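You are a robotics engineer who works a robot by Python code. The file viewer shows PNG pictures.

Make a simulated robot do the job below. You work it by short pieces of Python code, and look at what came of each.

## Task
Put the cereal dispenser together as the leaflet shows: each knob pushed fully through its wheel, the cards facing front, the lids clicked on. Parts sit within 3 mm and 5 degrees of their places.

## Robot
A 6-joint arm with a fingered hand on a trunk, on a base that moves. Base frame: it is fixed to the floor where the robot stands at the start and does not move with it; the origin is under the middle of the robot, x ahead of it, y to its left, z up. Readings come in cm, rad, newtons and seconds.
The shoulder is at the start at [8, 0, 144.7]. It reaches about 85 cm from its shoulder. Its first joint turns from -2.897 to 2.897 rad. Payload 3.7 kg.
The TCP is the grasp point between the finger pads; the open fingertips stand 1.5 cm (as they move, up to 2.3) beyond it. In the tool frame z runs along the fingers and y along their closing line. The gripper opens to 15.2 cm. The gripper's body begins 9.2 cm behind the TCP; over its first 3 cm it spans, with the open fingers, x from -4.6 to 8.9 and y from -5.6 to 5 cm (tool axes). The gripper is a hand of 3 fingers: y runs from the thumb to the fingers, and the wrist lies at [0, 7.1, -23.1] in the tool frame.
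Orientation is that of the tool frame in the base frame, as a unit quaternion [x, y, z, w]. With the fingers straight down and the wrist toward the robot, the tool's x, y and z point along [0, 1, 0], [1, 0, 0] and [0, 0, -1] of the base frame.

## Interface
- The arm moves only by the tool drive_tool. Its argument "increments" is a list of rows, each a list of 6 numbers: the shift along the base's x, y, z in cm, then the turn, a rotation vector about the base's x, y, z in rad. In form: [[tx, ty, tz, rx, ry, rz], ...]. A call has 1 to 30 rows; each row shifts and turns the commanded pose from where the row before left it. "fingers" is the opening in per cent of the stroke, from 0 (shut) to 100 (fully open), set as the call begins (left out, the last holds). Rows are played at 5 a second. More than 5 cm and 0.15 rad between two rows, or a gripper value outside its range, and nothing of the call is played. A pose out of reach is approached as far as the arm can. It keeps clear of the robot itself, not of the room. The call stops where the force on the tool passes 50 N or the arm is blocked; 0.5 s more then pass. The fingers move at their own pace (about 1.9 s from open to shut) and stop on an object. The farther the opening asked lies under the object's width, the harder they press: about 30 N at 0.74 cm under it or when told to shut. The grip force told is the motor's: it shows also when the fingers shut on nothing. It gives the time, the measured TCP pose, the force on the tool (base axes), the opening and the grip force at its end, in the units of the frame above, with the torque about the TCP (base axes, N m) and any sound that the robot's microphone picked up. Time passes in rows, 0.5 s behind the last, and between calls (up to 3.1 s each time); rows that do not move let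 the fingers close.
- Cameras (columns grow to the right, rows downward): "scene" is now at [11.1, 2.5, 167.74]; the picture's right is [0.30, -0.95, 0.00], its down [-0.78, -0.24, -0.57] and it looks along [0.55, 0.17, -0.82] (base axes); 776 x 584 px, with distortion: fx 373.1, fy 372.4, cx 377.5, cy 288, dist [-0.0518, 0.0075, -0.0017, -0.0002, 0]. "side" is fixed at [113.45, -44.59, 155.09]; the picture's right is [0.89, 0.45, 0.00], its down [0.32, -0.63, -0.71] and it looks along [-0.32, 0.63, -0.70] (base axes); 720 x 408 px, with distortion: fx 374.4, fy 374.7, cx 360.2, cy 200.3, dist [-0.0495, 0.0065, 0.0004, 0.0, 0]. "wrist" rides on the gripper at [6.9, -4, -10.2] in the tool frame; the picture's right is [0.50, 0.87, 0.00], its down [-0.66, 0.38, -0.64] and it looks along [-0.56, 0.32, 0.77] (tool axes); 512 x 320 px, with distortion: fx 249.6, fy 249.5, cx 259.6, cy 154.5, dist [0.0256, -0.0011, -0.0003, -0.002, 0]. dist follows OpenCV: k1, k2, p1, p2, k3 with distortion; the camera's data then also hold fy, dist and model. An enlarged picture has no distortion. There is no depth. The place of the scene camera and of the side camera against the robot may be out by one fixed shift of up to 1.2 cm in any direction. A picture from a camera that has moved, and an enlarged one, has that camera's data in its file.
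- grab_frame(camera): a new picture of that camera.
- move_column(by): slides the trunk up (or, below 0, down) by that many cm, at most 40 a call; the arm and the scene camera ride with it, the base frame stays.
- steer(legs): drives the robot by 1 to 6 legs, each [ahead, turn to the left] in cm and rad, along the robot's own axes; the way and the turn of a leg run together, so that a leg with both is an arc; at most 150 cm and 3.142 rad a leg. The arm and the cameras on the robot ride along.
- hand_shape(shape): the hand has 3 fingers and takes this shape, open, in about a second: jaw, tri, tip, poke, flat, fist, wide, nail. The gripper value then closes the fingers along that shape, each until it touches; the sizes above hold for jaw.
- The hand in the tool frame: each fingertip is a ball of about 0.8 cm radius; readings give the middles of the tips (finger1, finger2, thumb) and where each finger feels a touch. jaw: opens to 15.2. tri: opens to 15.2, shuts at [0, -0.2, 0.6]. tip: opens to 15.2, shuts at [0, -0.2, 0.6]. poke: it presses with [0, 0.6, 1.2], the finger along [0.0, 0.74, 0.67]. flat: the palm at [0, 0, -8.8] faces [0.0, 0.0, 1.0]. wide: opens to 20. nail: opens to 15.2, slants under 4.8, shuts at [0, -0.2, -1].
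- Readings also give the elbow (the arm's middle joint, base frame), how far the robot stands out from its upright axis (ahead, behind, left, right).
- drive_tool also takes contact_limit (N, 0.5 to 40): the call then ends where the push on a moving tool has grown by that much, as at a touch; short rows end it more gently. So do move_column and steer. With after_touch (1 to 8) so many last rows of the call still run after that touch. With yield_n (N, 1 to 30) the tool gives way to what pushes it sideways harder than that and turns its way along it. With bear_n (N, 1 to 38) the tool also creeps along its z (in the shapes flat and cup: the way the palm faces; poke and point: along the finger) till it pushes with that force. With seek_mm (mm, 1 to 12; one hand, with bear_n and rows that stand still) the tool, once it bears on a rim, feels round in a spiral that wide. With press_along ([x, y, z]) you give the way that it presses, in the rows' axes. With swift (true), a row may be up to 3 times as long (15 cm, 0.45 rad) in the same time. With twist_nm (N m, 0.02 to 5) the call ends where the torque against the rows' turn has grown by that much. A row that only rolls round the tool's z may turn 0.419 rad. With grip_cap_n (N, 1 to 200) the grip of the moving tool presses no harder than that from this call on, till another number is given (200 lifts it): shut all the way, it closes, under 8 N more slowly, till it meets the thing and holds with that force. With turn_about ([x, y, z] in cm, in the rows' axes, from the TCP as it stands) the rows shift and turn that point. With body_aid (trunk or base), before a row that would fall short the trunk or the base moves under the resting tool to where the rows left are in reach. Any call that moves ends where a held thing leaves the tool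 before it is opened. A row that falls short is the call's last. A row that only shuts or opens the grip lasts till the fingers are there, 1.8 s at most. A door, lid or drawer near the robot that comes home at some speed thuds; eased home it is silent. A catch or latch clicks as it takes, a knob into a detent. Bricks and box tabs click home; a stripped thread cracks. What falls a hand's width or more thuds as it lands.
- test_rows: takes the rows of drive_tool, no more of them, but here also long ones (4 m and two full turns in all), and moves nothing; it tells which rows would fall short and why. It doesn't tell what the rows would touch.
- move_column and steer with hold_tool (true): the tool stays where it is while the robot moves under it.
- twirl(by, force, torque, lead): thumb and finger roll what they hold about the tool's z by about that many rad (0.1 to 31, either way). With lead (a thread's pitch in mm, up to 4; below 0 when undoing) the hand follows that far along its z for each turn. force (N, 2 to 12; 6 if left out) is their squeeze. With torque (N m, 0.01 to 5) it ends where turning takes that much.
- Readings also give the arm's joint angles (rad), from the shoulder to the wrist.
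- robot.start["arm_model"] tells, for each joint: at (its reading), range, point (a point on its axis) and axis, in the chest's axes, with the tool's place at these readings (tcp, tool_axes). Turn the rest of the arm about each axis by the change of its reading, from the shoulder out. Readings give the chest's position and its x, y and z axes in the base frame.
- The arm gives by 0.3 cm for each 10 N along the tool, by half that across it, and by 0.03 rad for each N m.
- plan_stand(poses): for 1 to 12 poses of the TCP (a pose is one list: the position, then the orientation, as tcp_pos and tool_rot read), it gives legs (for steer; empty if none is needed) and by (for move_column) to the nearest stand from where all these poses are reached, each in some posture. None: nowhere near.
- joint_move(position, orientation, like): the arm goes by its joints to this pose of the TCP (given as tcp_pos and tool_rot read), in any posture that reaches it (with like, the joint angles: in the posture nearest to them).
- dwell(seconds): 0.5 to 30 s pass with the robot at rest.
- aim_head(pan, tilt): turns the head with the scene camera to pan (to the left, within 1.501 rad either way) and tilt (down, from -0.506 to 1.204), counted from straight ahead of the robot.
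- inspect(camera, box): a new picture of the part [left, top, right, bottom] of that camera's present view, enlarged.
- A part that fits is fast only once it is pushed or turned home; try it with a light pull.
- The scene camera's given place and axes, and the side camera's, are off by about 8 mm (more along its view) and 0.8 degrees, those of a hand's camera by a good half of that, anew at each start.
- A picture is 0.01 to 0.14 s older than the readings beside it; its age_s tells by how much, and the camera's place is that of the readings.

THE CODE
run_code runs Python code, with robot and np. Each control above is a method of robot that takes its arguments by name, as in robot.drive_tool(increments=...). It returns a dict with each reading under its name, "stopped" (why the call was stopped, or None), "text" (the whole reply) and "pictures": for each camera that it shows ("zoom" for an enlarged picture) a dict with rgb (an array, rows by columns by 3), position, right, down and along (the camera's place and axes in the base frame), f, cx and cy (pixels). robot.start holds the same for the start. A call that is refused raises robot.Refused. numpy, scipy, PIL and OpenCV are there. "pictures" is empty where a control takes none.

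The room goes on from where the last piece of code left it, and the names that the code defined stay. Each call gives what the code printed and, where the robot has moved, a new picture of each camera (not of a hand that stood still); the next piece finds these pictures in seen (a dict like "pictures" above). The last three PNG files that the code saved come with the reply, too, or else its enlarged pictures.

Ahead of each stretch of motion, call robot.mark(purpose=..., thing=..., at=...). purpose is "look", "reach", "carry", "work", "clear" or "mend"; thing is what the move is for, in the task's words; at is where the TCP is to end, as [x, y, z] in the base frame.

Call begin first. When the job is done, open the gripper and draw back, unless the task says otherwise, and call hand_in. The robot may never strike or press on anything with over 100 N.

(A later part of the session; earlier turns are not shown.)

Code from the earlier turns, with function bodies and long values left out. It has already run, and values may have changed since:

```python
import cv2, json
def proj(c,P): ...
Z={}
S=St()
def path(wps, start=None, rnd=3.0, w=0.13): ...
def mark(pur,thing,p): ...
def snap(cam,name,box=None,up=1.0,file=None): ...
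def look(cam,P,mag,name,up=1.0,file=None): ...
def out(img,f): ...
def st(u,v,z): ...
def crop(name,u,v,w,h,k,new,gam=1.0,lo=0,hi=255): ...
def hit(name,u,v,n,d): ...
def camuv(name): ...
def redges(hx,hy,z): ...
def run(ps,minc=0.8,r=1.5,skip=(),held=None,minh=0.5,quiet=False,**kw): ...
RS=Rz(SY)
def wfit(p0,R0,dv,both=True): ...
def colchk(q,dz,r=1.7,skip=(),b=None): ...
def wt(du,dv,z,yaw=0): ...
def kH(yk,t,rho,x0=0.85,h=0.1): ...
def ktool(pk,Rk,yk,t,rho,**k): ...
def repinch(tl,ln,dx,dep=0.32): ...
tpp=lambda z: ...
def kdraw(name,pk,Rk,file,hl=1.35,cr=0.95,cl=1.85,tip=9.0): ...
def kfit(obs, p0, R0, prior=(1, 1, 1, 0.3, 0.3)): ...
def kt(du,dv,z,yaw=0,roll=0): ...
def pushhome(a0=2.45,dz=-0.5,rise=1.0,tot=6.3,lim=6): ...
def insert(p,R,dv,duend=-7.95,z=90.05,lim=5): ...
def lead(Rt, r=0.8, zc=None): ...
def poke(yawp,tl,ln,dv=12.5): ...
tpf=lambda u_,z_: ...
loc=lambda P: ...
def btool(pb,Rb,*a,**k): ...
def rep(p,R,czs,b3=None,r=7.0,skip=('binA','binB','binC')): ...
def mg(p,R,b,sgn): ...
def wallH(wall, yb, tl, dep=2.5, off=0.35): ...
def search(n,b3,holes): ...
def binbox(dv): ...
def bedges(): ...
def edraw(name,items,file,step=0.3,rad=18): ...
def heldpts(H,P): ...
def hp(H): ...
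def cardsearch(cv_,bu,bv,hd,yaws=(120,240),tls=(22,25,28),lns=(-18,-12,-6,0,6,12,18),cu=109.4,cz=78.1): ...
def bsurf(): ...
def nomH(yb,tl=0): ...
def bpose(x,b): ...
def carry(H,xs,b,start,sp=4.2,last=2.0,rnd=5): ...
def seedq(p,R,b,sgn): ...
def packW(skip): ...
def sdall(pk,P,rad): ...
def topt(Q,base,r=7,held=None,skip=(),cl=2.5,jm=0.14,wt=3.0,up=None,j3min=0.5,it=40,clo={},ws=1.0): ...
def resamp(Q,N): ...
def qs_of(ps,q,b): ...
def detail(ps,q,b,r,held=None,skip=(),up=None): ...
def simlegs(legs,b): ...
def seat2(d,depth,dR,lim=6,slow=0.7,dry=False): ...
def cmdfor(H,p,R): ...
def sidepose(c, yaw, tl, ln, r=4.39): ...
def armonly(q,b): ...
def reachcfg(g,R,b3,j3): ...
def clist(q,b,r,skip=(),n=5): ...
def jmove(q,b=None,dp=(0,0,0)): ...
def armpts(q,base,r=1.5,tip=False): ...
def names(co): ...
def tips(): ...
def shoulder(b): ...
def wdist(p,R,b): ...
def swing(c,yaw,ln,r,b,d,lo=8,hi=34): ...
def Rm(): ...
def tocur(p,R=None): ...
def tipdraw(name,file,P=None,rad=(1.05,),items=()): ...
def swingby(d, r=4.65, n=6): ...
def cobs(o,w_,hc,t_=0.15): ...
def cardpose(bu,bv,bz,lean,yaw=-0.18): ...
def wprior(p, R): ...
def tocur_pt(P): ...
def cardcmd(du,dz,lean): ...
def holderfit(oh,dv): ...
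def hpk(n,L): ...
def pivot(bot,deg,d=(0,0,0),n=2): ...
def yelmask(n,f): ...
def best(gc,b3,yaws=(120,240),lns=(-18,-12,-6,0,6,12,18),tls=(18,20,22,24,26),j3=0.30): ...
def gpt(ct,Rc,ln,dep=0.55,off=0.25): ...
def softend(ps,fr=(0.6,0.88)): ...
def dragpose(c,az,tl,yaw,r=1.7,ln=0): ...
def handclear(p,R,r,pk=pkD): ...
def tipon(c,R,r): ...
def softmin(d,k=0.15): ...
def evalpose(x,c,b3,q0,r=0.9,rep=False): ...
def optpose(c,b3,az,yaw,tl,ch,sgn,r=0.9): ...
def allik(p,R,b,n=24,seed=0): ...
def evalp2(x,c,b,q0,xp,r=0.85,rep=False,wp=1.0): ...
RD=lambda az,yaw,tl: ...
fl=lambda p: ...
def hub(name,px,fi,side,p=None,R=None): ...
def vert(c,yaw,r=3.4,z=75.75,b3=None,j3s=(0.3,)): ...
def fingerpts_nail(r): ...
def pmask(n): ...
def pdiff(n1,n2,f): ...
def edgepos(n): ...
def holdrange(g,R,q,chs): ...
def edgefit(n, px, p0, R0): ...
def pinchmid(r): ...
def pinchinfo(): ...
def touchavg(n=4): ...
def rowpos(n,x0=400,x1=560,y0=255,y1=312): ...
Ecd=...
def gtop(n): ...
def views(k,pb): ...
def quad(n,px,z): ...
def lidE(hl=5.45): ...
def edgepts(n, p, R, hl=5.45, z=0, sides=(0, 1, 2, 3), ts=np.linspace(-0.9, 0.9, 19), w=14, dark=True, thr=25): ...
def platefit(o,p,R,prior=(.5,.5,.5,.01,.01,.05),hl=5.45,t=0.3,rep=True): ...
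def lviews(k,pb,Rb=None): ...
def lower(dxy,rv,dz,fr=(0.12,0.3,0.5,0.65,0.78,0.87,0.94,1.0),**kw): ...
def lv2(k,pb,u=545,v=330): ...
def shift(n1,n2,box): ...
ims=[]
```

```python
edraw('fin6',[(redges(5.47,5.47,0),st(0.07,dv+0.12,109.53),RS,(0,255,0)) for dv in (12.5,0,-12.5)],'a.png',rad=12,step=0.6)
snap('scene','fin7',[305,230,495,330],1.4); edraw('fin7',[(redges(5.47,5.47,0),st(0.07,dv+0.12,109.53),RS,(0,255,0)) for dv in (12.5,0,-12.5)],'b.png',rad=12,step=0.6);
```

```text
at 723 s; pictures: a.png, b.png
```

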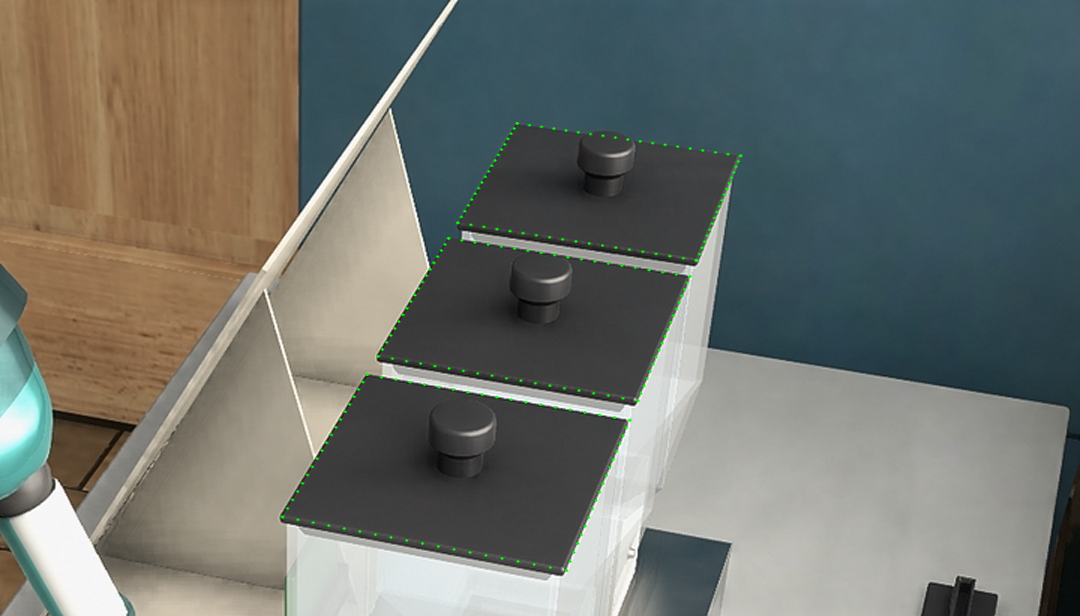

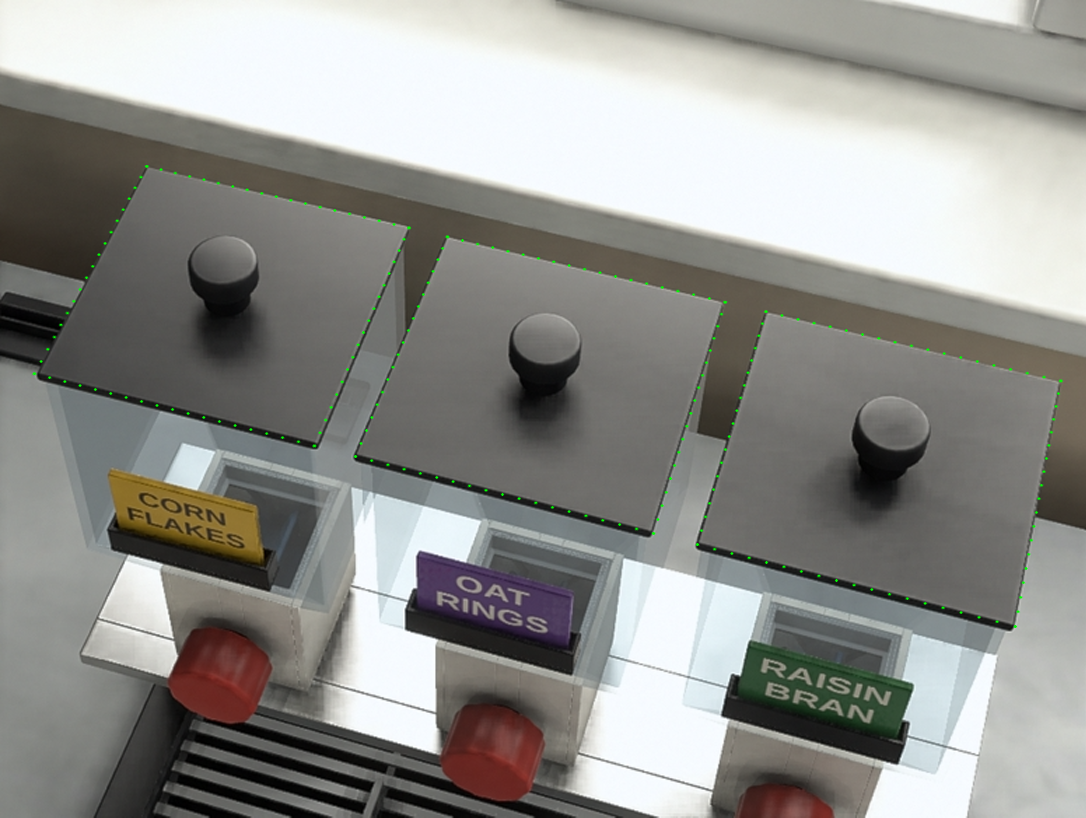

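```python
pF=np.array([73.,-20.,112.5])
mark('clear','cereal dispenser',pF)
ps=path([(pF,S.cR,1.4)])
r=run(ps,minc=3,r=8.4,fingers=100)
snap('scene','fin8',[300,225,505,405],1.2,file='a.png')
print('moved since the last check (px):',shift('fin1','fin8',(100,40,820,560)))
```

```text
rows 6 bad [] margin 0.15 jump 0.03 clear (17.57, 'LR', 0)  q [ 0.84  0.55  1.78  0.61 -1.86  2.44]
stop: None | p [ 72.91 -20.   112.48] ang [189.76  -0.05  -0.1 ] F [ 0.86 -0.34  0.1 ] M [-0.01 -0.03 -0.02] w 15.21 g 0.1 
   q [ 0.84  0.55  1.78  0.6  -1.85  2.44] base [ 29.83  10.28   0.   147.32] cmd [ 73.  -20.  112.5]
   fingertips: [[7.31, 4.2, 0.7], [-7.3, 4.23, 0.59], [0.02, -8.47, 0.62]] | joints allow a turn about the tool's z of: [0.698, -0.349]
moved since the last check (px): [0.2 0. ]
at 724 s; pictures: scene, wrist, side, a.png
```

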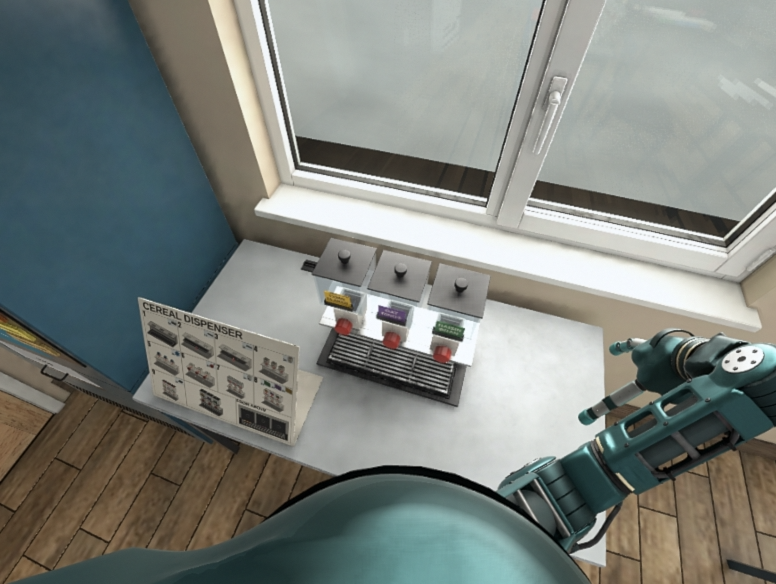

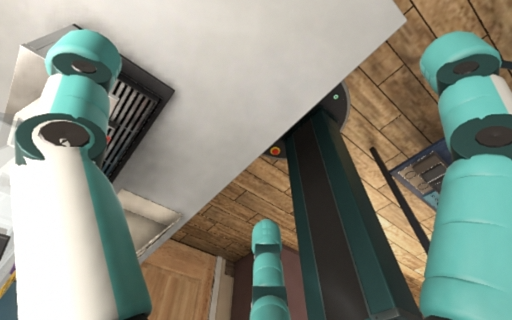

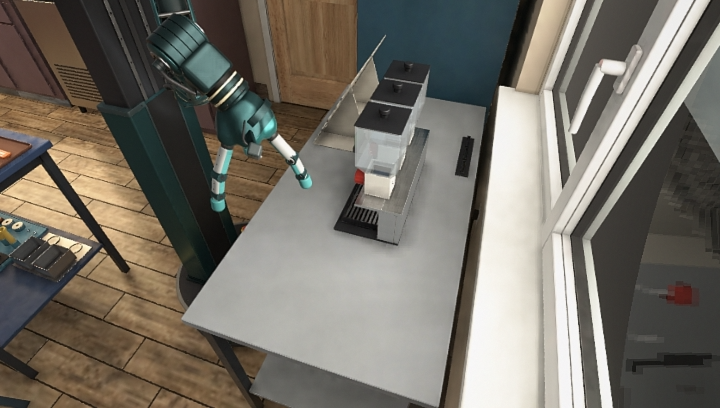

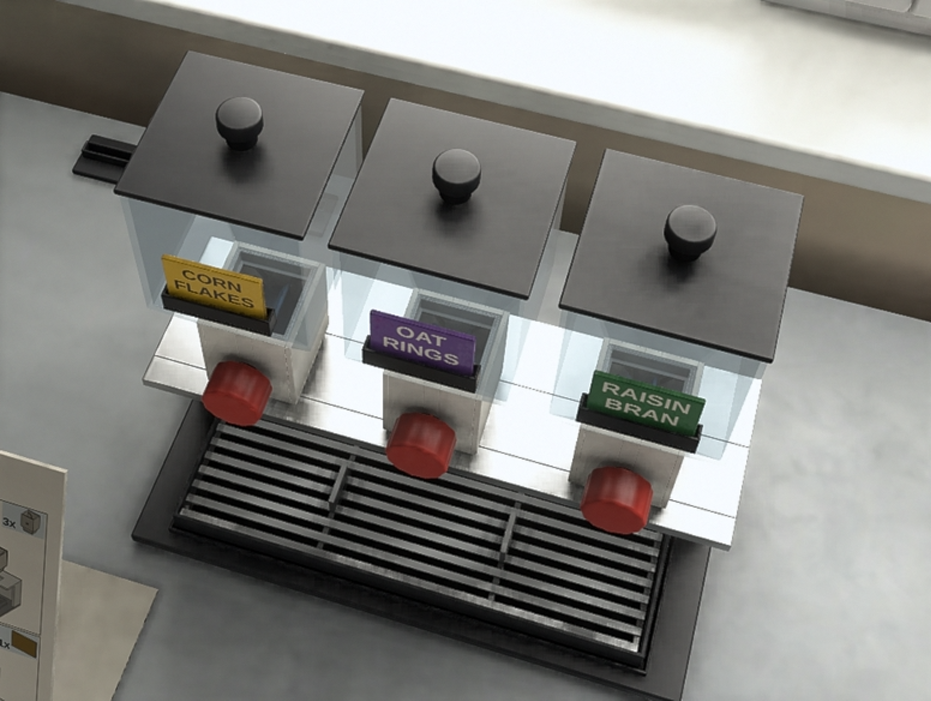

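Request:
hand_in()

```text
Handed in.
```

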